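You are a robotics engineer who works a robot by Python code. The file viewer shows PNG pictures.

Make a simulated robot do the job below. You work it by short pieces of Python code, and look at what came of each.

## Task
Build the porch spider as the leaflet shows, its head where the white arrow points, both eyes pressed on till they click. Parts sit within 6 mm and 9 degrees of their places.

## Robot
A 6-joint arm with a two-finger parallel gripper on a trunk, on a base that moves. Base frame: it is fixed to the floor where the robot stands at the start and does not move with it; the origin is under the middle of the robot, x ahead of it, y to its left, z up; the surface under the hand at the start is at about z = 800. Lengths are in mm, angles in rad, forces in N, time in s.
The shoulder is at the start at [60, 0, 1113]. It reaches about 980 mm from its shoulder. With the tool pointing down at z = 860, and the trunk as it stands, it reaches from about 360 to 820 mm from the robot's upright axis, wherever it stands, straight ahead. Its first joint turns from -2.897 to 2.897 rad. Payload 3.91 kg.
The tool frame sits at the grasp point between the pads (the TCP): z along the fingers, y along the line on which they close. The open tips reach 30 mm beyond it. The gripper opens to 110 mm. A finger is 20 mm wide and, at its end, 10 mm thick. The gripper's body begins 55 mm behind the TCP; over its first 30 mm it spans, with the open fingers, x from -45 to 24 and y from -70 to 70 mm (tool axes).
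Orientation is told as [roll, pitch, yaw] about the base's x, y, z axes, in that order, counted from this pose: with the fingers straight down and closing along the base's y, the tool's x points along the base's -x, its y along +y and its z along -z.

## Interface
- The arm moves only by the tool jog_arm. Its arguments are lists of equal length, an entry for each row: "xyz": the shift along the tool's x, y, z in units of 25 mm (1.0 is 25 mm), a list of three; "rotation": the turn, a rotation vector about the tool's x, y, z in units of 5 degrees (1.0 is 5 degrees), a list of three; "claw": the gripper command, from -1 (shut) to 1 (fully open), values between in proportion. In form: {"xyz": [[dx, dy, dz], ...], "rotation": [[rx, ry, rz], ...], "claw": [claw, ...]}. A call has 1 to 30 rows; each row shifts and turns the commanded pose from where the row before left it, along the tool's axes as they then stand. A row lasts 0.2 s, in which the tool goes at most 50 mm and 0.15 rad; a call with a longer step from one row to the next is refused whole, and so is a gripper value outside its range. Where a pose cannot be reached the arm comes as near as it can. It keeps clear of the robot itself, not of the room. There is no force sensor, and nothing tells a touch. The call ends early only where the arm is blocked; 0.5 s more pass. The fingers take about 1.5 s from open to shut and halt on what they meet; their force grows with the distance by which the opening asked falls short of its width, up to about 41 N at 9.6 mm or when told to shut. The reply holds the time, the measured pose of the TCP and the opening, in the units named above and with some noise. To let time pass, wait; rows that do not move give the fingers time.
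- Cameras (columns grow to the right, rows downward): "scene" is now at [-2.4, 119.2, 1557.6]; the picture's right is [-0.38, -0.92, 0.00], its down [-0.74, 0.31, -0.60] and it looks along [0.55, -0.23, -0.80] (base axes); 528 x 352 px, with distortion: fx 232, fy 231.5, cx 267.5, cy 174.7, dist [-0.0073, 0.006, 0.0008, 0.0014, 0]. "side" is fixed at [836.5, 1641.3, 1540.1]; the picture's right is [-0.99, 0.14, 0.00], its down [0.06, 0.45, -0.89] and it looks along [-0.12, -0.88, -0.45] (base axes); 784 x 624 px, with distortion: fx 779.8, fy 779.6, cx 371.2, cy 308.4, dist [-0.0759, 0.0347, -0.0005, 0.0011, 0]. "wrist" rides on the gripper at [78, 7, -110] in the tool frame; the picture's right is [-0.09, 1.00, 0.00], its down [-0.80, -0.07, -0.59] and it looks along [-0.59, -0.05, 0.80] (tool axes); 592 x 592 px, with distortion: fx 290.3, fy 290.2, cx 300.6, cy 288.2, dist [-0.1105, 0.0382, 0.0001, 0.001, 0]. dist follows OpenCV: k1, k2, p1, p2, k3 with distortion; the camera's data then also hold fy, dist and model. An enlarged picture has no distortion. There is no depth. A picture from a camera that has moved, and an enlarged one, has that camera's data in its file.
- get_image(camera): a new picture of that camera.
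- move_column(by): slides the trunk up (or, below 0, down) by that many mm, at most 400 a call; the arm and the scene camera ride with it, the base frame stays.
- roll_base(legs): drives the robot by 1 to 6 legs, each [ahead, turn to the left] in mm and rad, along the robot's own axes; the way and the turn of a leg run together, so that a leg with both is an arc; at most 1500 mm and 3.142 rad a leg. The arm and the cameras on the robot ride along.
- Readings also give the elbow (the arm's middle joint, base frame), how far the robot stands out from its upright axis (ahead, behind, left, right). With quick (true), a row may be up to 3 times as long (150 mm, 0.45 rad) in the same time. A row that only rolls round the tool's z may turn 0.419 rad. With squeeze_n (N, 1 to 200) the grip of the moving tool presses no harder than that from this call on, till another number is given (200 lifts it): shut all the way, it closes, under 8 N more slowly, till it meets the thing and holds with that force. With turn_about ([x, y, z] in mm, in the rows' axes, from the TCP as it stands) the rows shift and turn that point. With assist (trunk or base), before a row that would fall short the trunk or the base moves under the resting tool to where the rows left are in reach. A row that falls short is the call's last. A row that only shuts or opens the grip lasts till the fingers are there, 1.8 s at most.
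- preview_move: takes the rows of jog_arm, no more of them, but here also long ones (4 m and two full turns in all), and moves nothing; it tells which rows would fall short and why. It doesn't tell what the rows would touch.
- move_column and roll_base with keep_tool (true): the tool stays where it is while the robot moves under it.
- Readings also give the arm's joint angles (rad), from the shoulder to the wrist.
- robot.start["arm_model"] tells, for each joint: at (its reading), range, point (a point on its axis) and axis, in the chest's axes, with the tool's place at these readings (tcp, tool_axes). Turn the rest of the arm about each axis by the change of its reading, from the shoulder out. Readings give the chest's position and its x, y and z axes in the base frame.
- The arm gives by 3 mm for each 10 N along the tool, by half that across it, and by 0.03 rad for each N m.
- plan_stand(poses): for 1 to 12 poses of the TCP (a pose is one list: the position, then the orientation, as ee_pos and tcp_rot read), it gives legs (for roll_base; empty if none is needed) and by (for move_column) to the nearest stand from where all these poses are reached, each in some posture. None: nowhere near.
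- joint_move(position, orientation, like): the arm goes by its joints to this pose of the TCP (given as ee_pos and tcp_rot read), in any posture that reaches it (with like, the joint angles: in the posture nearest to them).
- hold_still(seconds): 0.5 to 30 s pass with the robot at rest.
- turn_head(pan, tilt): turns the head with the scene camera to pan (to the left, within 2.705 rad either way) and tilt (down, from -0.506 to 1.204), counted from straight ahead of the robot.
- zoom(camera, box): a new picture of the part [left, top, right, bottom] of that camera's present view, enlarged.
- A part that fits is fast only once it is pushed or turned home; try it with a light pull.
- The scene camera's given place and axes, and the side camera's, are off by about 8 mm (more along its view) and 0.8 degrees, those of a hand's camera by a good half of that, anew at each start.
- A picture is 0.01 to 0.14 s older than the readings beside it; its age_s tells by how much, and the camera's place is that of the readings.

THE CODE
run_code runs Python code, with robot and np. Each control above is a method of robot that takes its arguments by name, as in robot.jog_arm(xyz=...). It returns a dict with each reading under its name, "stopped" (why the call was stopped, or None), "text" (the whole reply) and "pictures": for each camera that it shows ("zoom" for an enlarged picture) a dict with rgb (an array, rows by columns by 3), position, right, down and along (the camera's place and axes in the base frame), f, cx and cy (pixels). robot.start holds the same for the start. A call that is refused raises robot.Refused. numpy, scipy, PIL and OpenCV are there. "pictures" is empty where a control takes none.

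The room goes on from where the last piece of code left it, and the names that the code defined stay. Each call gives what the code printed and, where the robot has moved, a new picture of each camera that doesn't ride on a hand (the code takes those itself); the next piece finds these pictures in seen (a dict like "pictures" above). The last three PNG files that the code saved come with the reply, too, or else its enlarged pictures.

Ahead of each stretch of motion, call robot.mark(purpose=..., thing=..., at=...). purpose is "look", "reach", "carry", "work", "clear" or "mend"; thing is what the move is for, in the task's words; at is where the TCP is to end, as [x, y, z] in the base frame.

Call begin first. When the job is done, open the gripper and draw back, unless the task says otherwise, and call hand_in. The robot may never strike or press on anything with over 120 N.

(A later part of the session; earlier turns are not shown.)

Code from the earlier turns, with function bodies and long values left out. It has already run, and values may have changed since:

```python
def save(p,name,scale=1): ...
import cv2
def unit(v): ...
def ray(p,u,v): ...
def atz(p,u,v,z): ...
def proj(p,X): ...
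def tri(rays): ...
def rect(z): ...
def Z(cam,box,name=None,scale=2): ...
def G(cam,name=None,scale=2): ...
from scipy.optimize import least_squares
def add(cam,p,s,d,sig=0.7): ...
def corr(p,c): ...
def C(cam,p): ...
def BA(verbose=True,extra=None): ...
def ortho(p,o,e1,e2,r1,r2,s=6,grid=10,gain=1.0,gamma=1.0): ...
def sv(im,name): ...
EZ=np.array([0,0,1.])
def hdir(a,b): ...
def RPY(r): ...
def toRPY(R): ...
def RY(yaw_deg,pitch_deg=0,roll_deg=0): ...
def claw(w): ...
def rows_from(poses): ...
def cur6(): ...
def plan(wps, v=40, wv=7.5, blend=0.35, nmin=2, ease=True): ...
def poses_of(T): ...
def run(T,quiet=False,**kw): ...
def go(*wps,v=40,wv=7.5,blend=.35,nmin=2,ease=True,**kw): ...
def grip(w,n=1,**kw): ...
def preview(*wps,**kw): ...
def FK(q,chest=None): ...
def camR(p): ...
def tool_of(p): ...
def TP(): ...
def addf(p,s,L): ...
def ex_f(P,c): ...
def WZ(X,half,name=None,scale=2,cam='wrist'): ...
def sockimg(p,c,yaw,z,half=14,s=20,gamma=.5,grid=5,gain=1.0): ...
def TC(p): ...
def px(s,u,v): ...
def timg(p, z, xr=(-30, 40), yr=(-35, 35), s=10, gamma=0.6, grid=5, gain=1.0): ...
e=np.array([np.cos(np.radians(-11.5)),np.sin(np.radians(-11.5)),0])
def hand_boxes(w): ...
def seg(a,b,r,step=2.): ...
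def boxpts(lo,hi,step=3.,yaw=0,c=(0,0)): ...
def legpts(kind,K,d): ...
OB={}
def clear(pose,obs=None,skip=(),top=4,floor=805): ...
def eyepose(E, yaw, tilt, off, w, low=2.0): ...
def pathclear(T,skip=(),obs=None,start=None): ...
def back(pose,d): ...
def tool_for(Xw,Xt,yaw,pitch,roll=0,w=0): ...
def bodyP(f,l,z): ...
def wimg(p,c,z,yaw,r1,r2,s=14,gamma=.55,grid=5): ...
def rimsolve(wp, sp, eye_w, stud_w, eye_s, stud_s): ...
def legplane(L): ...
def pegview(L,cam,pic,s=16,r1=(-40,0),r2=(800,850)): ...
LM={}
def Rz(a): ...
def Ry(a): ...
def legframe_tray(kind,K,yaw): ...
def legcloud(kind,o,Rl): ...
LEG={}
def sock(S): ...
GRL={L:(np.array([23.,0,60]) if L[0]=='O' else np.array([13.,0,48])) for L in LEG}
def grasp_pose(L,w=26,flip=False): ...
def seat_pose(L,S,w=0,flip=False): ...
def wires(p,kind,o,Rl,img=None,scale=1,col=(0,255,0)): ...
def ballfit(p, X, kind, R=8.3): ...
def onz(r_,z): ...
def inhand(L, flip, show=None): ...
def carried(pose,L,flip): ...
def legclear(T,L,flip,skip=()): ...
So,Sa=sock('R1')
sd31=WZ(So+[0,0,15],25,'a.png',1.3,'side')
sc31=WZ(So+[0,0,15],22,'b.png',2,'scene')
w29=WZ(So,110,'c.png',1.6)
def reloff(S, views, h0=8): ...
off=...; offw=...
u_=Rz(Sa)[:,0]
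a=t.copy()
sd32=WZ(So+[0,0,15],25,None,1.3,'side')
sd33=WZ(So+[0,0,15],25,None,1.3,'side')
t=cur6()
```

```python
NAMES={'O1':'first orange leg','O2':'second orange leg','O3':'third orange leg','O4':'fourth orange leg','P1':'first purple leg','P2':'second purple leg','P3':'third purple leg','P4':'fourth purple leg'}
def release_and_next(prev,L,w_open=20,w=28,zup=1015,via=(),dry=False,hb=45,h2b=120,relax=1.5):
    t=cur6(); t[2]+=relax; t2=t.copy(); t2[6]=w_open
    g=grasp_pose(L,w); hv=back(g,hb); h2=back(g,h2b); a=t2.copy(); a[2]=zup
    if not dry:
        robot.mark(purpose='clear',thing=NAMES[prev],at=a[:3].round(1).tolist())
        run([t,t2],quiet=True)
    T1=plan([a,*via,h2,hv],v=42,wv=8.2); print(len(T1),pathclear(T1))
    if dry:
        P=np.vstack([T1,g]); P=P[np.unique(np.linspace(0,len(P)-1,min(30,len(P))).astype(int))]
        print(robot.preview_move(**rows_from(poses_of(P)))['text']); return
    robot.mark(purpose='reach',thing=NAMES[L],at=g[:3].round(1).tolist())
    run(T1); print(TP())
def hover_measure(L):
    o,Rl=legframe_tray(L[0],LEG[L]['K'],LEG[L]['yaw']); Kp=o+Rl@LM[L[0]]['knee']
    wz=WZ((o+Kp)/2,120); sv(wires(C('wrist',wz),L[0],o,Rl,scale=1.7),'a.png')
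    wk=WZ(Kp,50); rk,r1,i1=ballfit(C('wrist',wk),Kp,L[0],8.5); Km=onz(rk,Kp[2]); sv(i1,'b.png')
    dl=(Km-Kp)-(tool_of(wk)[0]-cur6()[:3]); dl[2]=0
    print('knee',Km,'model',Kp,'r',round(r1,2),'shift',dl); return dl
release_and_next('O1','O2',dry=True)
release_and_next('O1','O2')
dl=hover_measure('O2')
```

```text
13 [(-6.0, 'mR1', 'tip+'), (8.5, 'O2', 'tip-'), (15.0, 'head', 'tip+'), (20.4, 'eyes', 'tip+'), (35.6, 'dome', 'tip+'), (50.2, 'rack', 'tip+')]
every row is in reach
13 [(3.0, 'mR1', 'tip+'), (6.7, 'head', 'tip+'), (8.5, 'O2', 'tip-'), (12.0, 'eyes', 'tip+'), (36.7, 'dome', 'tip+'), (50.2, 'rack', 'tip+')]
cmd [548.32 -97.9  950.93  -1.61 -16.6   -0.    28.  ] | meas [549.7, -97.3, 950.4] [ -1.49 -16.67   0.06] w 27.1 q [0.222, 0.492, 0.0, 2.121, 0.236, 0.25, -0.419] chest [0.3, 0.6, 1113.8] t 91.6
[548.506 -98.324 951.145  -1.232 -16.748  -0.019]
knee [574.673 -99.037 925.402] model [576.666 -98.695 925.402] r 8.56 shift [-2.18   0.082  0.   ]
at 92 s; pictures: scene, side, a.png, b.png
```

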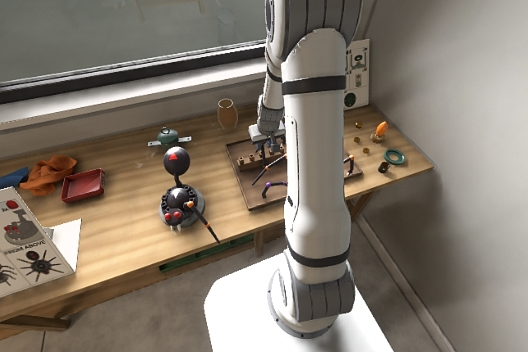

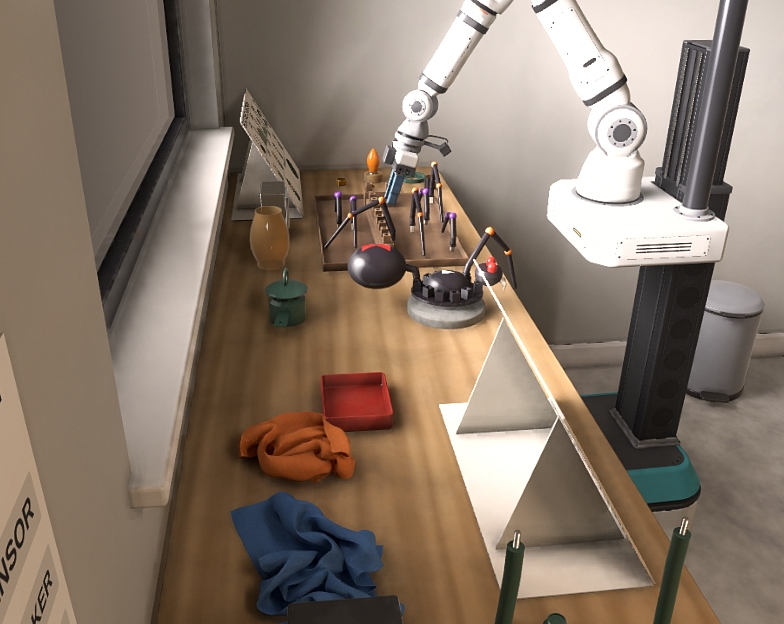

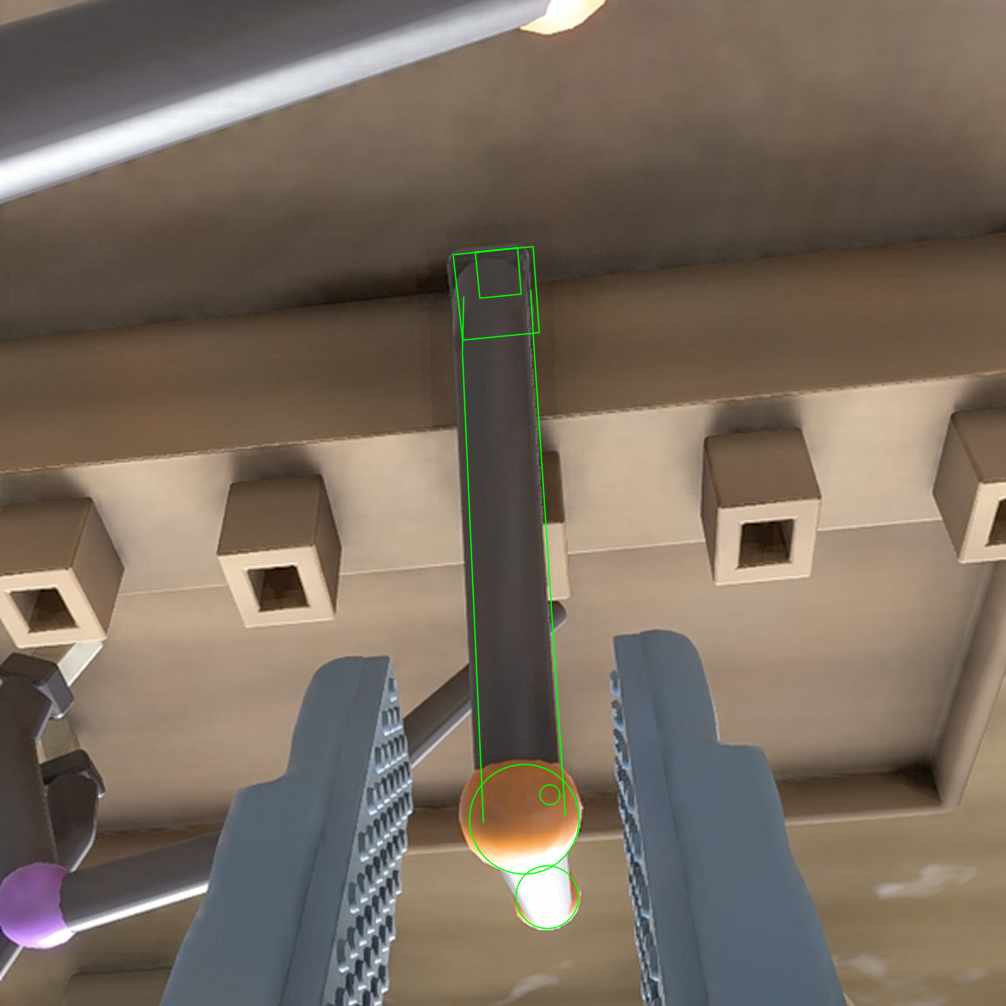

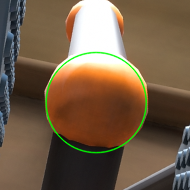

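```python
g=grasp_pose('O2',26); g[:3]+=[-1.3,-0.1,0.5]
r=go(back(g,25),g,v=14); print(TP())
def femurview(L,name='a.png'):
    w=WZ(cur6()[:3]+RY(*cur6()[3:6])@[8,0,30],70)
    zc=GRL[L][2]
    ims=[timg(w,z,(-20,45),(-20,20),s=11) for z in (20,zc-1,zc+17.5)]
    sv(np.hstack(ims),name); return w
w30=femurview('O2')
sd34=WZ([565,-98,885],30,'b.png',1.2,'side')
```

```text
cmd [559.87 -98.36 908.3   -1.61 -16.6   -0.    26.  ] | meas [560.7, -99.5, 907.5] [ -1.38 -16.44   0.06] w 26.2 q [0.216, 0.604, 0.0, 2.087, 0.326, 0.176, -0.506] chest [0.2, 0.5, 1113.8] t 93.1
[560.153 -98.436 907.323  -1.386 -16.584   0.12 ]
at 93 s; pictures: scene, side, a.png, b.png
```

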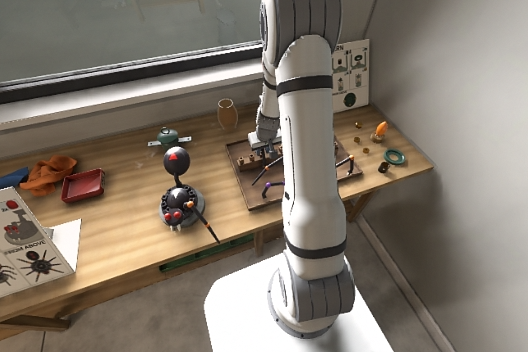

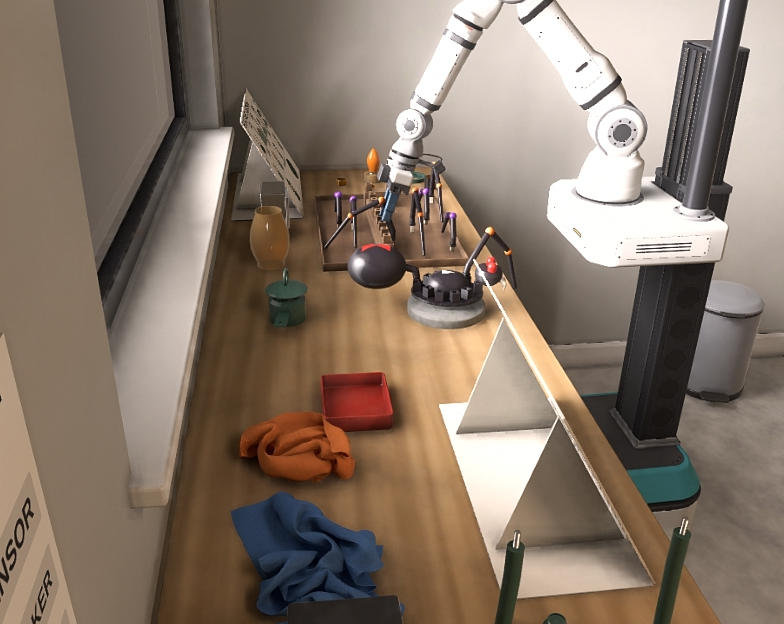

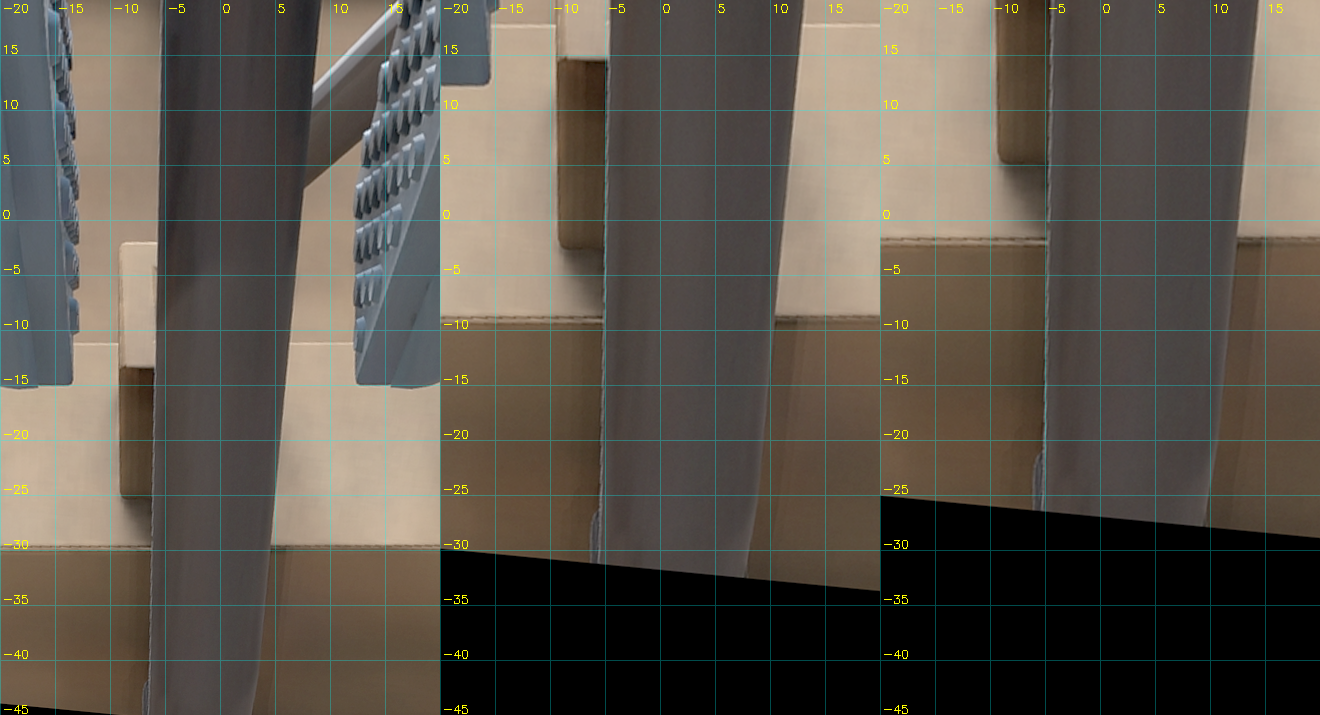

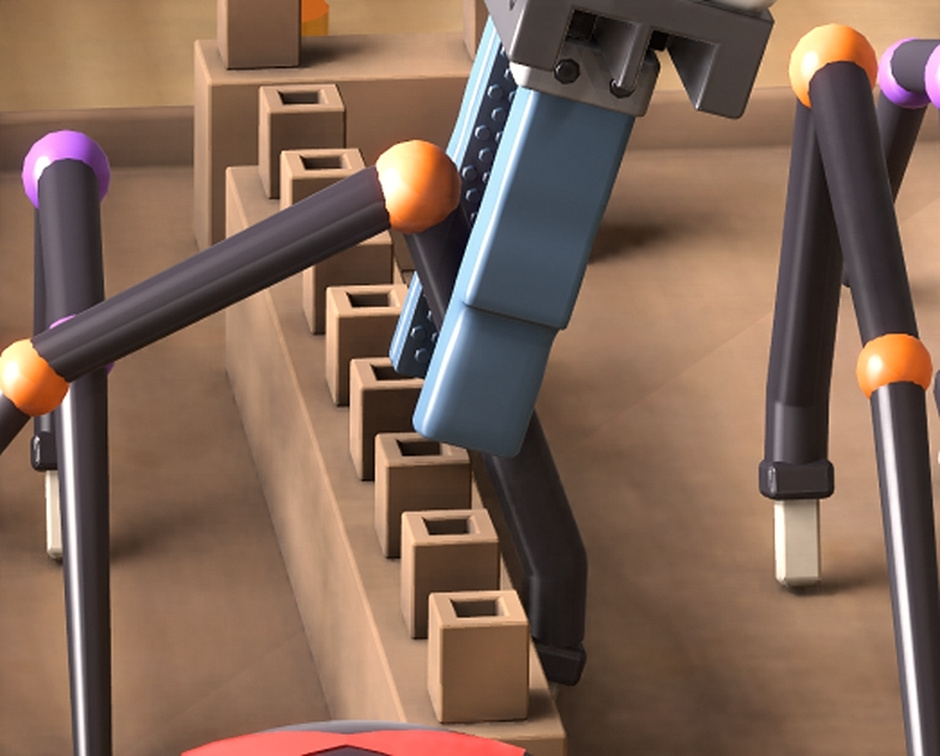

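```python
def carry(L,S,mids,lift=80,hh=29,dry=False,yaw_add=0,toph=50,along=True):
    c0=cur6(); c0[6]=0
    sp=seat_pose(L,S,0); sp[3]+=yaw_add; hov=sp.copy(); hov[2]+=hh; hov[:3]+=[1.2,-.5,0]
    a=back(c0,lift) if along else c0+[0,0,lift,0,0,0,0]
    top=hov.copy(); top[2]+=toph
    T=plan([a,*mids,top,hov],v=36,wv=7.8); T[:,6]=0
    if dry:
        print(len(T),pathclear(T,skip=[L])); print(legclear(T,L,False))
        P=T[np.unique(np.linspace(0,len(T)-1,min(30,len(T))).astype(int))]
        print(robot.preview_move(**rows_from(poses_of(P)))['text']); return
    robot.mark(purpose='carry',thing=NAMES[L],at=hov[:3].round(1).tolist())
    run(T); print(TP()); OB.pop(L,None)
carry('O2','R4',[[540,-20,1040,-15,-10,0,0]],lift=125,dry=True)
```

```text
14 [(11.1, 'rack', 'tip+'), (37.1, 'abd', 'tip+'), (39.5, 'O3', 'body'), (61.1, 'P3', 'tip-'), (72.9, 'dome', 'tip+'), (76.5, 'floor', '')]
[(5.0, 'rack', 0), (6.6, 'wallF', 0), (9.9, 'dome', 13), (24.7, 'abd', 13), (27.7, 'O3', 2), (36.5, 'P3', 0)]
every row is in reach
at 93 s; pictures: scene, side
```

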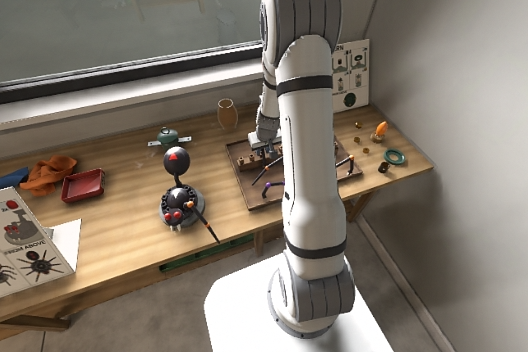

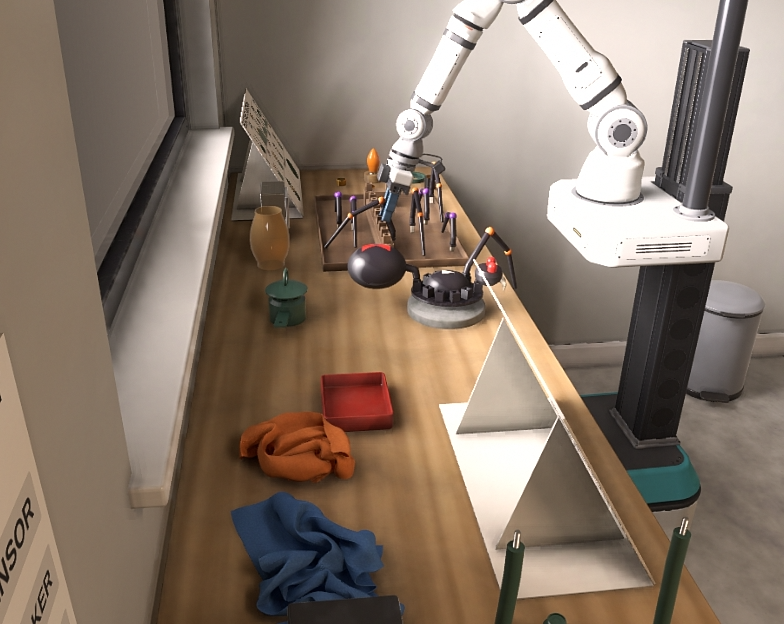

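```python
r=grip(0)
def pegzoom(L):
    full=TC(G('wrist')); u,v=proj(full,[GRL[L][0],0,GRL[L][2]+10])[0]
    return Z('wrist',[int(u-50),int(v-50),int(u+50),int(v+50)])
wb=pegzoom('O2')
carry('O2','R4',[[540,-20,1040,-15,-10,0,0]],lift=125)
def sockviews(L,S,hs=None):
    So,Sa=sock(S)
    w=pegzoom(L); sd=WZ(So+[0,0,15],25,None,1.3,'side'); sc=WZ(So+[0,0,15],22,None,2,'scene')
    return w,sd,sc
So,Sa=sock('R4')
w31,sd35,sc35=sockviews('O2','R4')
sv(np.hstack([cv2.resize((255*(x['rgb']/255.)**.55).astype(np.uint8),None,fx=1.3,fy=1.3,interpolation=cv2.INTER_CUBIC) for x in (wb,w31)]),'a.png')
save(sd35,'b.png',1.3); save(sc35,'c.png',2)
```

```text
cmd [559.87 -98.36 908.3   -1.61 -16.6   -0.     0.  ] | meas [560.9, -99.5, 907.4] [ -1.38 -16.44   0.06] w 11.0 q [0.216, 0.604, 0.0, 2.087, 0.328, 0.176, -0.506] chest [0.3, 0.6, 1113.8] t 93.8
cmd [544.88 180.8  972.2  -49.1    0.     0.     0.  ] | meas [542.7, 179.6, 972.6] [-49.1    0.     0.11] w 11.0 q [-0.358, 0.559, 0.0, 1.869, 0.002, 0.712, 1.213] chest [0.2, 0.7, 1113.8] t 97.2
[541.849 179.871 973.478 -49.156  -0.068   0.12 ]
at 97 s; pictures: scene, side, a.png, b.png, c.png
```

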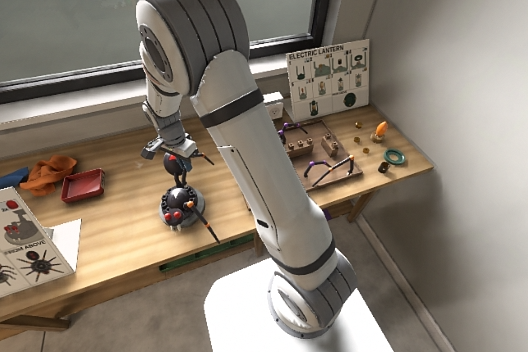

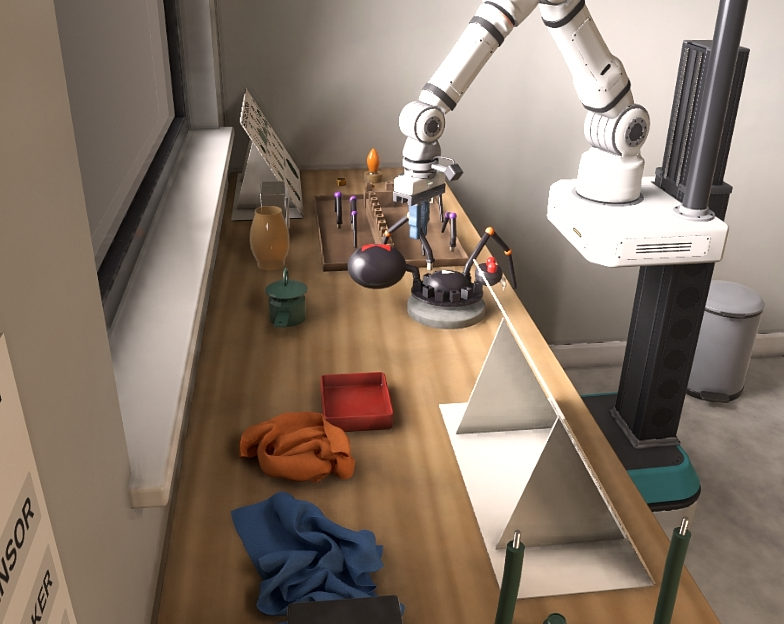

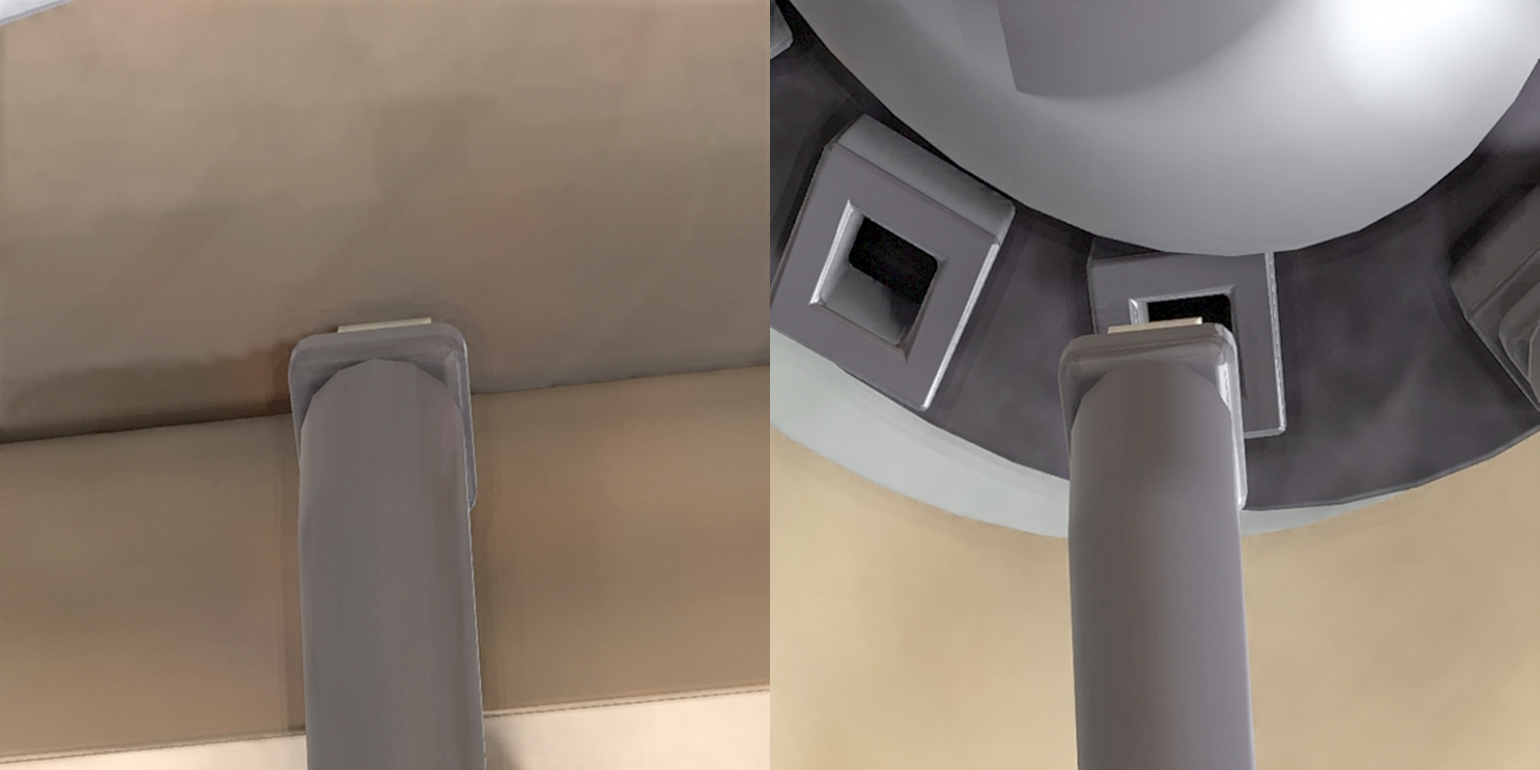

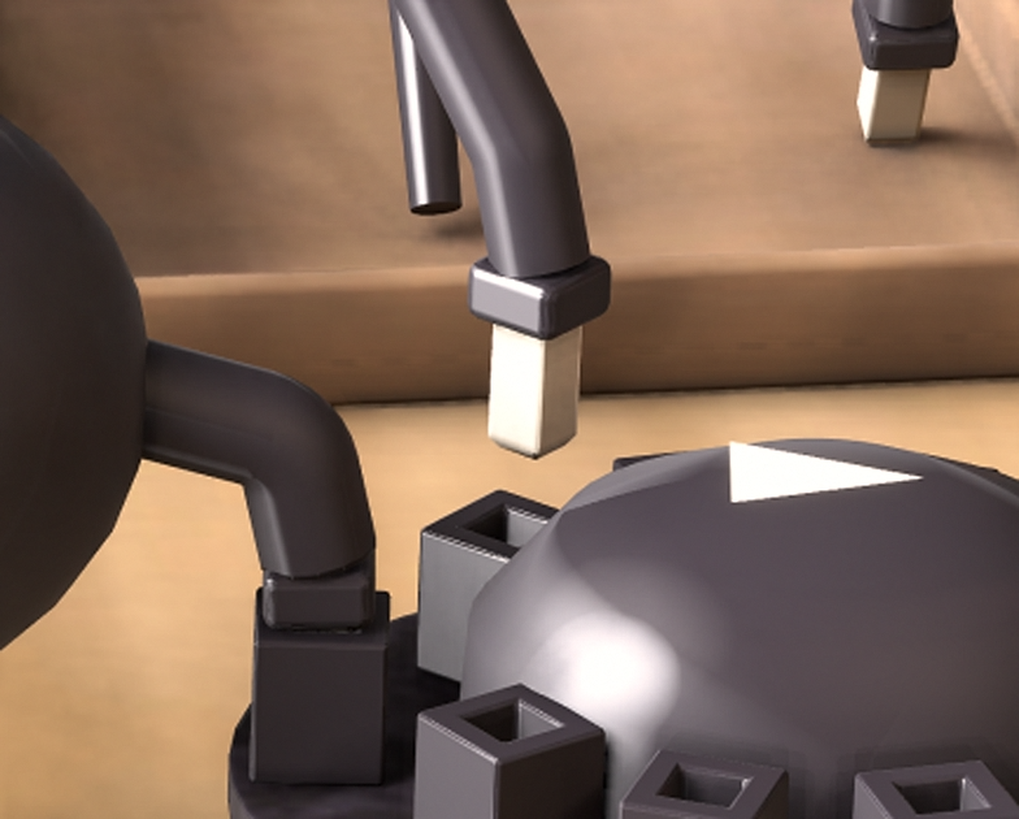

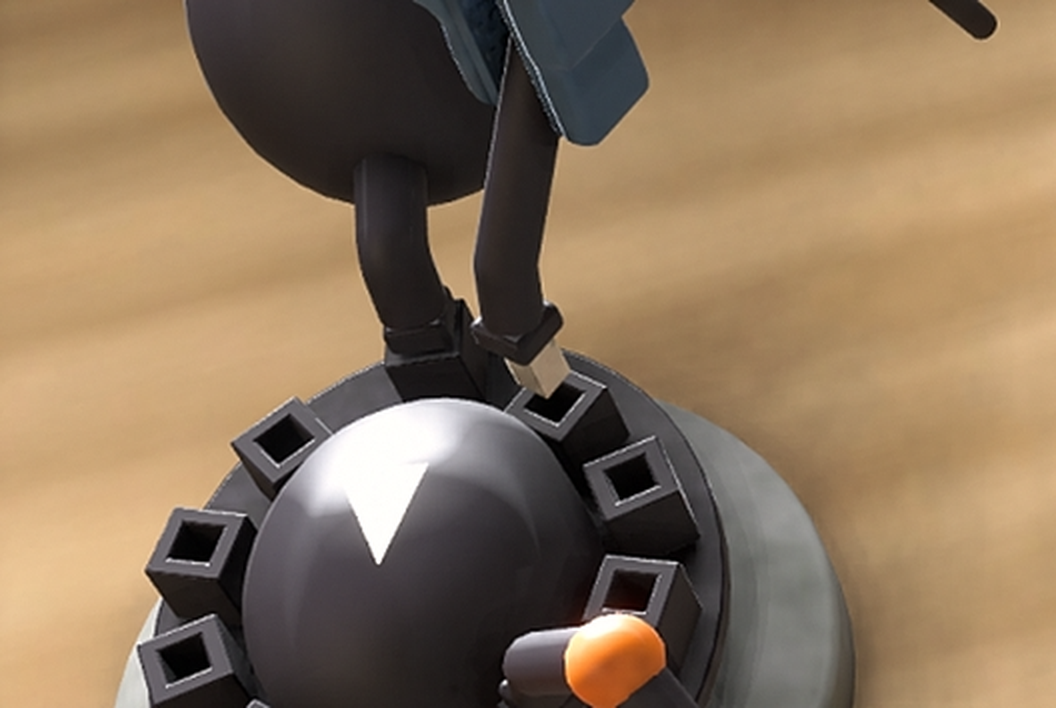

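```python
off,offw=reloff('R4',[('side',sd35,1.3,{(1,-1,8.2):(499,490),(1,1,8.2):(420,532),(1,-1,4.9):(502,503),(1,1,4.9):(457,529)},{(1,1,3.85):(489,437),(-1,1,3.85):(537,455),(-1,-1,3.85):(577,433)}),
 ('wrist',w31,1.3,{(-1,-1,4.9):(358,299),(-1,1,4.9):(465,286),(1,1,8.2):(515,433),(-1,-1,8.2):(319,260)},{(-1,-1,4):(339,326),(-1,1,4):(432,317)}),
 ('scene',sc35,2,{(-1,-1,8.2):(559,443),(1,-1,8.2):(607,388),(-1,1,8.2):(505,410)},{(-1,-1,3.85):(548,398),(1,-1,3.85):(572,370),(-1,1,3.85):(521,383)})])
print(off,offw)
def start_in(L,S,offw,depth=3.0):
    robot.mark(purpose='work',thing=NAMES[L],at=seat_pose(L,S)[:3].round(1).tolist())
    t=cur6(); t[:2]-=offw[:2]; a=t.copy(); a[2]-=max(1.5,offw[2]-7); t[2]-=offw[2]+depth-1.5
    return go(a,t,v=4)
r=start_in('O2','R4',offw,depth=0.5)
w32,sd36,sc36=sockviews('O2','R4')
def br(x,s=1.3,g=.55): return cv2.resize((255*(x['rgb']/255.)**g).astype(np.uint8),None,fx=s,fy=s,interpolation=cv2.INTER_CUBIC)
sv(br(w32),'a.png'); save(sd36,'b.png',1.3)
```

```text
side socket px shift [-6.7  2.3] spread mm [0.1  0.19]
wrist socket px shift [1.5 8.9] spread mm [0.14 0.12]
scene socket px shift [ 0.3 -1.8] spread mm [0.58 0.48]
res mm [ 0.09  0.08  0.09 -0.08 -0.31  0.34 -0.21  0.1  -0.33  0.02  0.05 -0.32 -0.25  0.08 -0.23 -0.01]
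[-1.071 -2.447 12.274] [-2.551 -0.792 12.274]
cmd [547.43 181.6  960.93 -49.1    0.     0.     0.  ] | meas [546.1, 182.6, 959.3] [-49.1   0.    0. ] w 11.0 q [-0.358, 0.586, 0.0, 1.861, 0.002, 0.695, 1.213] chest [0.3, 0.6, 1113.8] t 98.4
at 98 s; pictures: scene, side, a.png, b.png
```

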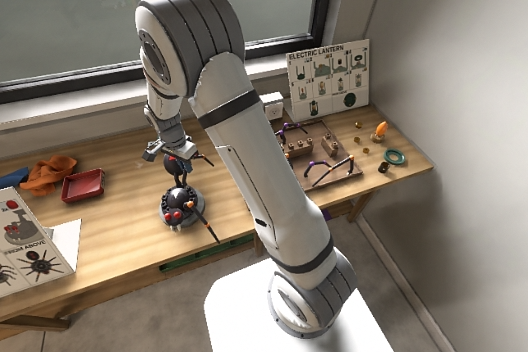

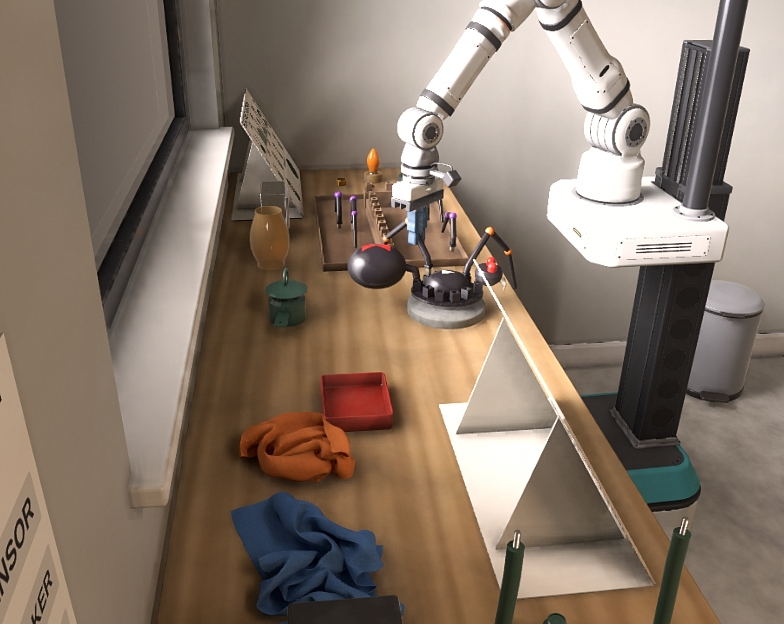

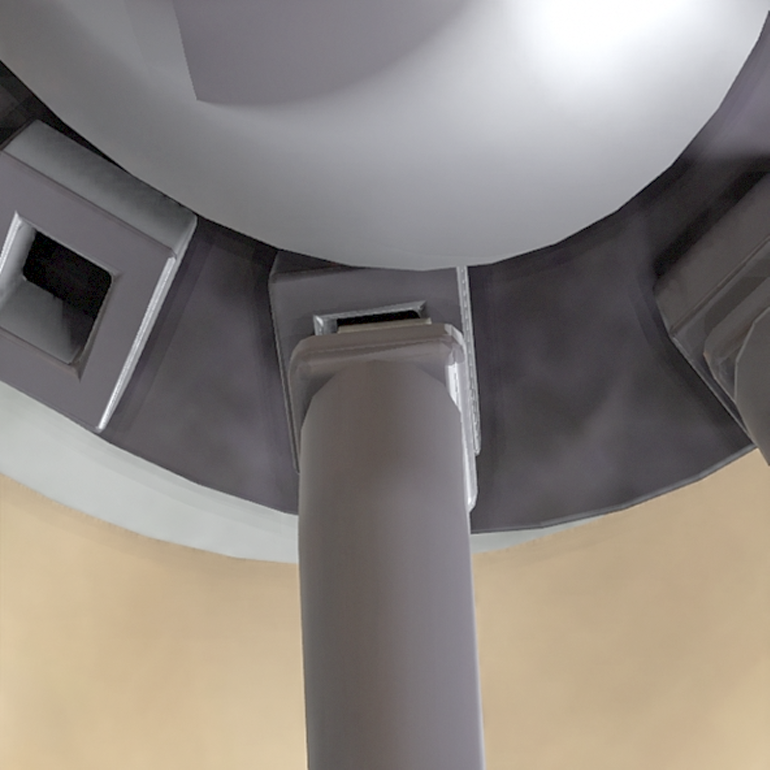

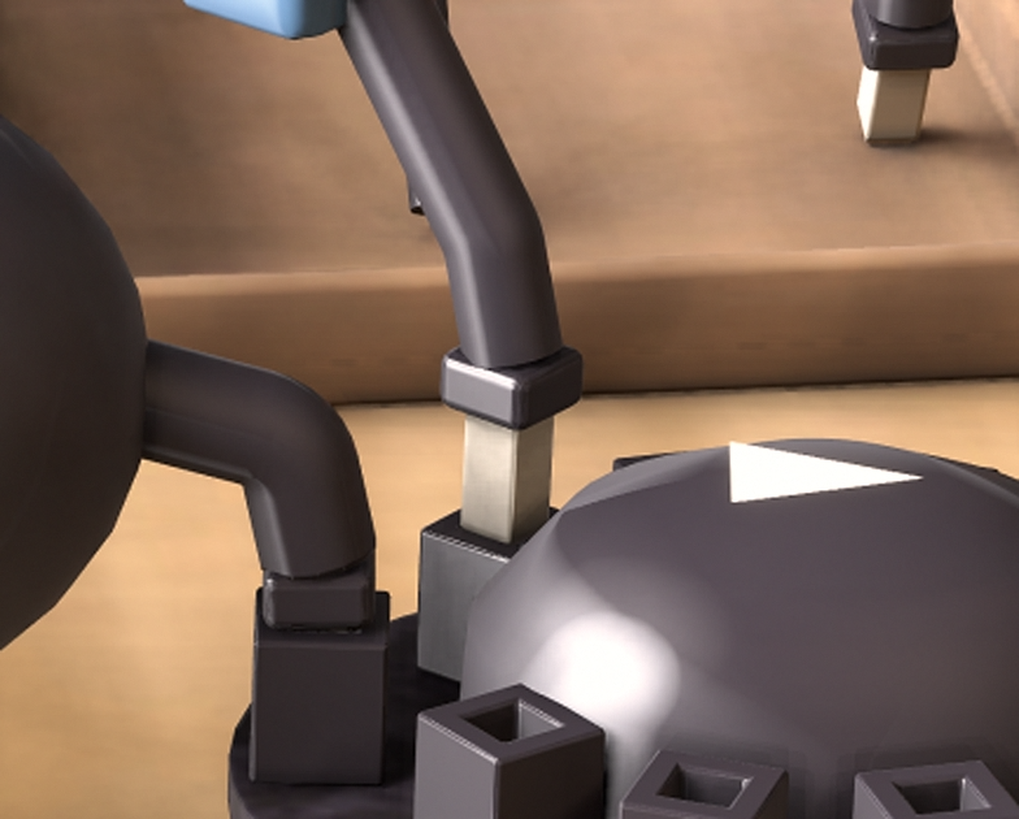

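```python
v_=Rz(Sa)[:,1]
t=cur6(); t[:3]-=1.15*v_; a=t.copy(); t[2]-=3.5
r=run([a,(a+t)/2,t])
w33,sd37,sc37=sockviews('O2','R4')
sv(np.hstack([br(w33),br(sd37,1.3,.8)[:770,150:900]]),'a.png')
```

```text
cmd [546.56 180.84 957.43 -49.1    0.     0.     0.  ] | meas [545.8, 181.2, 956.2] [-49.1   0.    0. ] w 11.0 q [-0.356, 0.592, 0.0, 1.864, 0.002, 0.686, 1.213] chest [0.4, 0.7, 1113.8] t 99.3
at 99 s; pictures: scene, side, a.png
```

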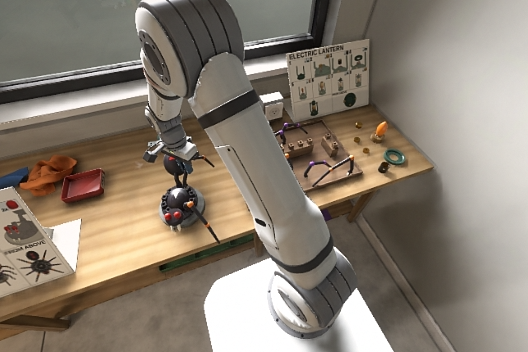

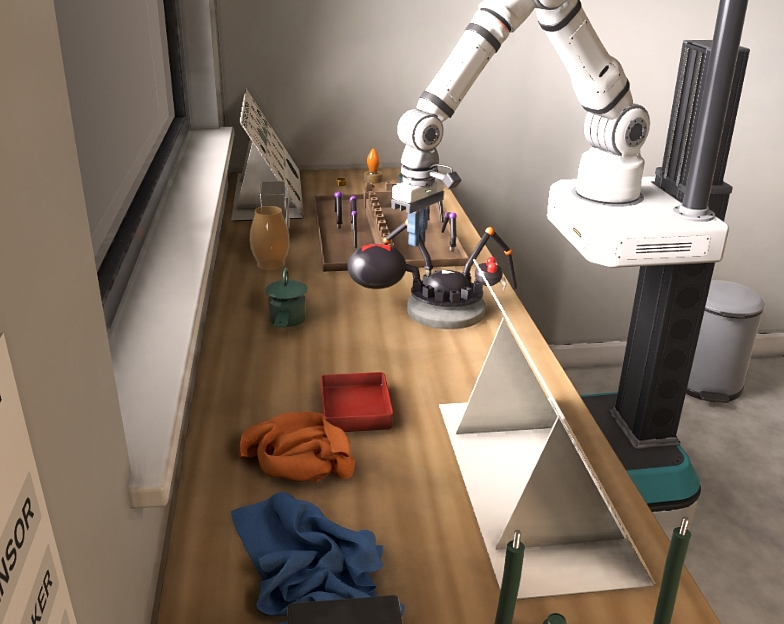

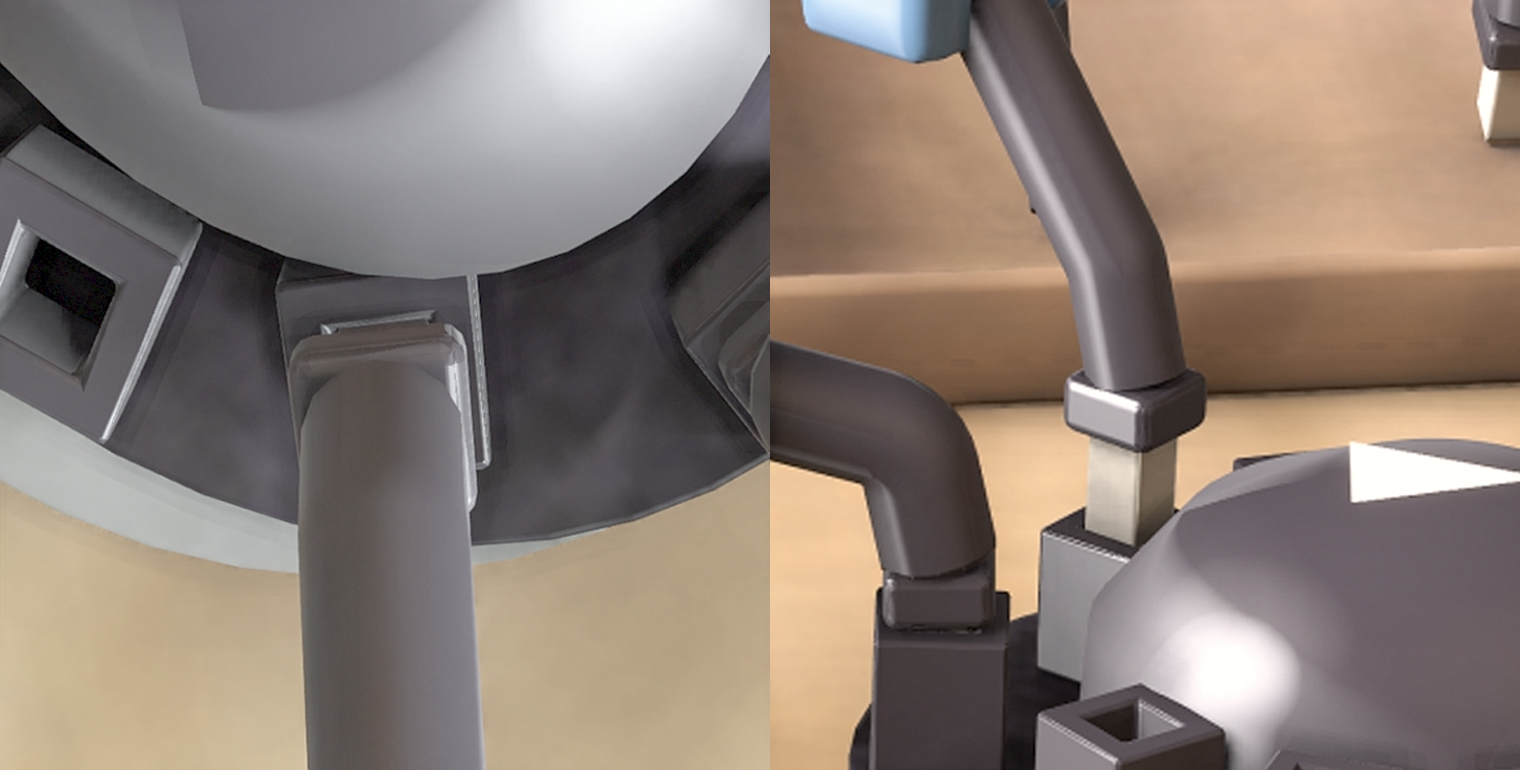

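```python
def push_in(L,S,dz):
    t=cur6(); t[2]-=dz
    r=go(t,v=5)
    So,Sa=sock(S)
    w,sd,sc=sockviews(L,S)
    sv(np.hstack([br(w,1.1),br(sd,1.3,.6)[100:751,200:850],br(sc,2,.6)[:651,250:800]]),'a.png')
    OB['m'+S]=legcloud(L[0],So+[0,0,1],Rz(Sa))
push_in('O2','R4',16)
release_and_next('O2','O3',zup=1020,dry=True)
```

```text
cmd [546.56 180.84 941.43 -49.1    0.     0.     0.  ] | meas [544.6, 181.4, 943.1] [-49.1    0.17   0.11] w 11.0 q [-0.356, 0.616, 0.0, 1.866, 0.005, 0.658, 1.208] chest [-0.1, 0.4, 1113.9] t 100.5
22 [(-6.0, 'mR4', 'tip-'), (10.2, 'O3', 'tip-'), (24.2, 'abd', 'tip+'), (44.1, 'P2', 'tip+'), (54.6, 'dome', 'tip+'), (63.1, 'rack', 'tip-')]
every row is in reach
at 101 s; pictures: scene, side, a.png
```

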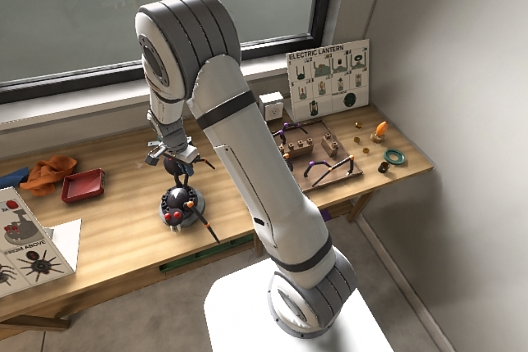

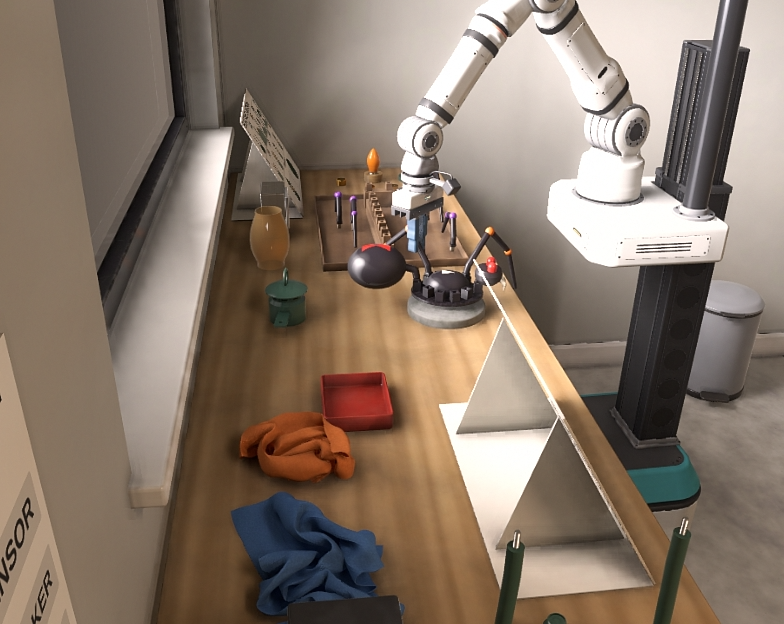

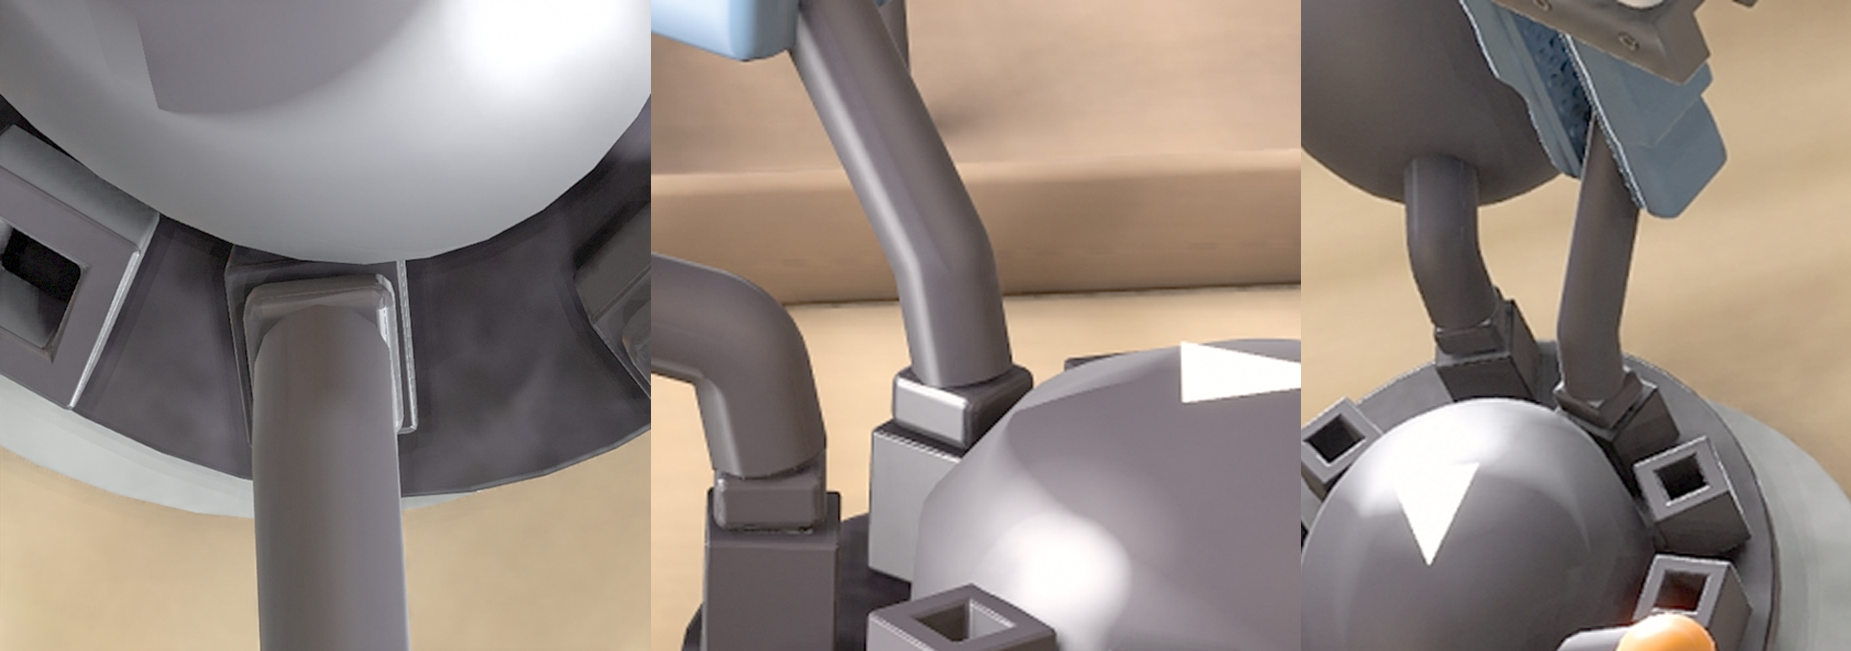

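```python
release_and_next('O2','O3',zup=1020)
dl=hover_measure('O3')
```

```text
22 [(1.9, 'mR4', 'fin-'), (10.2, 'O3', 'tip-'), (16.2, 'abd', 'tip+'), (44.1, 'P2', 'tip+'), (55.9, 'dome', 'tip+'), (63.1, 'rack', 'tip-')]
cmd [ 484.55 -192.53  933.61   89.64  -16.6     0.     28.  ] | meas [483.6, -191.0, 931.5] [ 89.73 -16.62   0.06] w 28.7 q [0.534, 0.611, 0.0, 1.96, 0.367, 0.754, -2.393] chest [0.2, 0.5, 1113.8] t 106.1
[ 483.964 -191.414  931.425   89.893  -16.686    0.018]
knee [ 486.04  -155.261  925.317] model [ 484.76  -158.88   925.317] r 9.68 shift [1.866 2.498 0.   ]
at 106 s; pictures: scene, side, a.png, b.png
```

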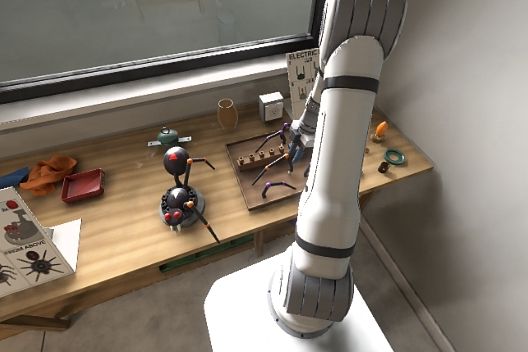

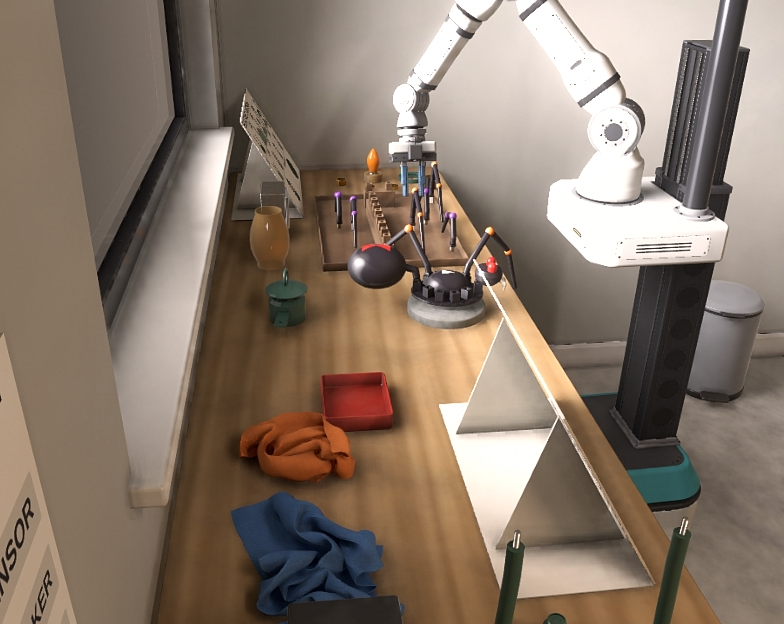

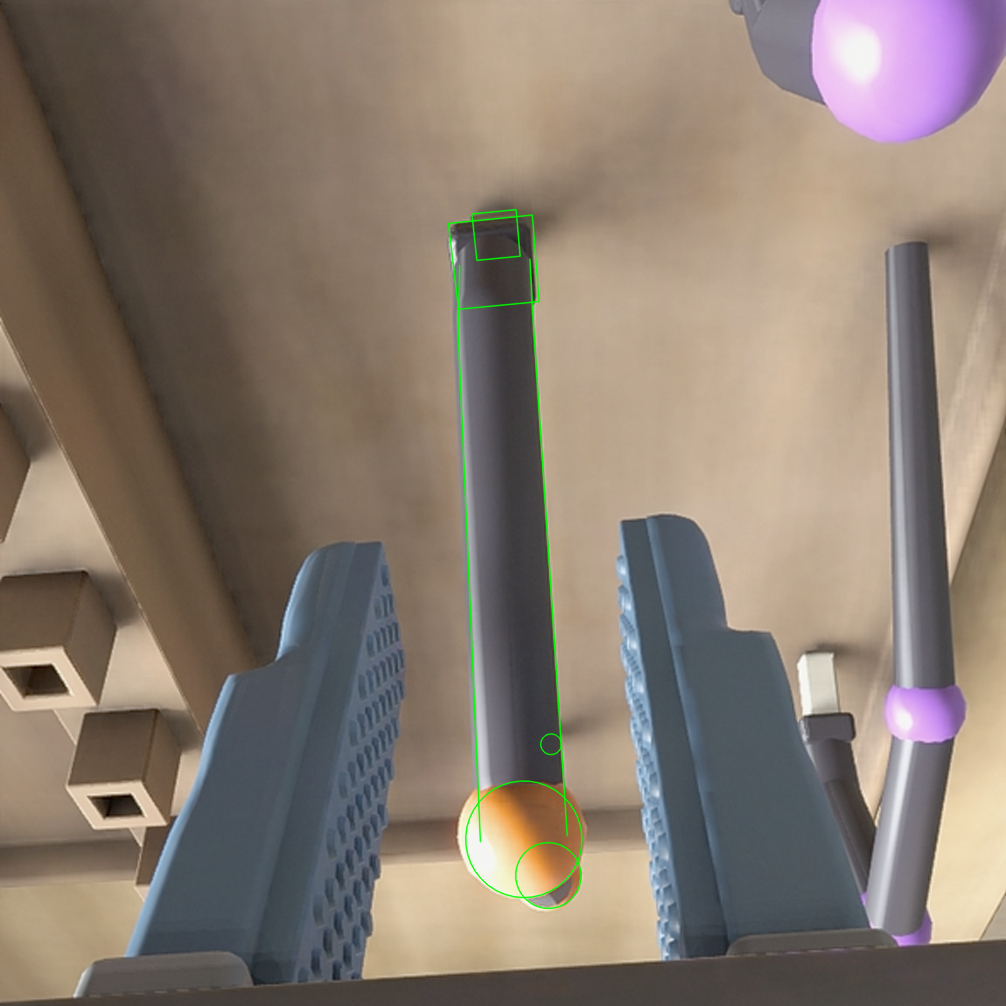

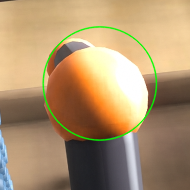

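```python
def descend(L,shift,w=26):
    g=grasp_pose(L,w); g[:3]+=shift
    r=go(back(g,25),g,v=14); print(TP())
    return graspview(L)
def graspview(L):
    zc=GRL[L][2]; full=TC(G('wrist')); u,v=proj(full,[GRL[L][0]*.6,0,zc*.7])[0]
    w=Z('wrist',[int(u-75),int(v-75),int(u+75),int(v+75)])
    Rt=np.diag([-1.,1,-1])
    im=wires(TC(w),L[0],-Rt@GRL[L],Rt,scale=1.3)
    im2=timg(w,zc+17.5,(5,45),(-20,20),s=770/40); sv(np.hstack([im,im2[:770]]),'a.png'); return w
w34=descend('O3',[0.6,-0.5,0.3])
```

```text
cmd [ 485.23 -180.18  890.79   89.64  -16.6     0.     26.  ] | meas [483.7, -180.2, 889.8] [ 89.67 -16.62   0.17] w 26.9 q [0.511, 0.691, 0.0, 1.974, 0.414, 0.665, -2.431] chest [0.3, 0.6, 1113.8] t 107.4
[ 483.579 -180.181  890.169   89.857  -16.711    0.045]
at 107 s; pictures: scene, side, a.png
```

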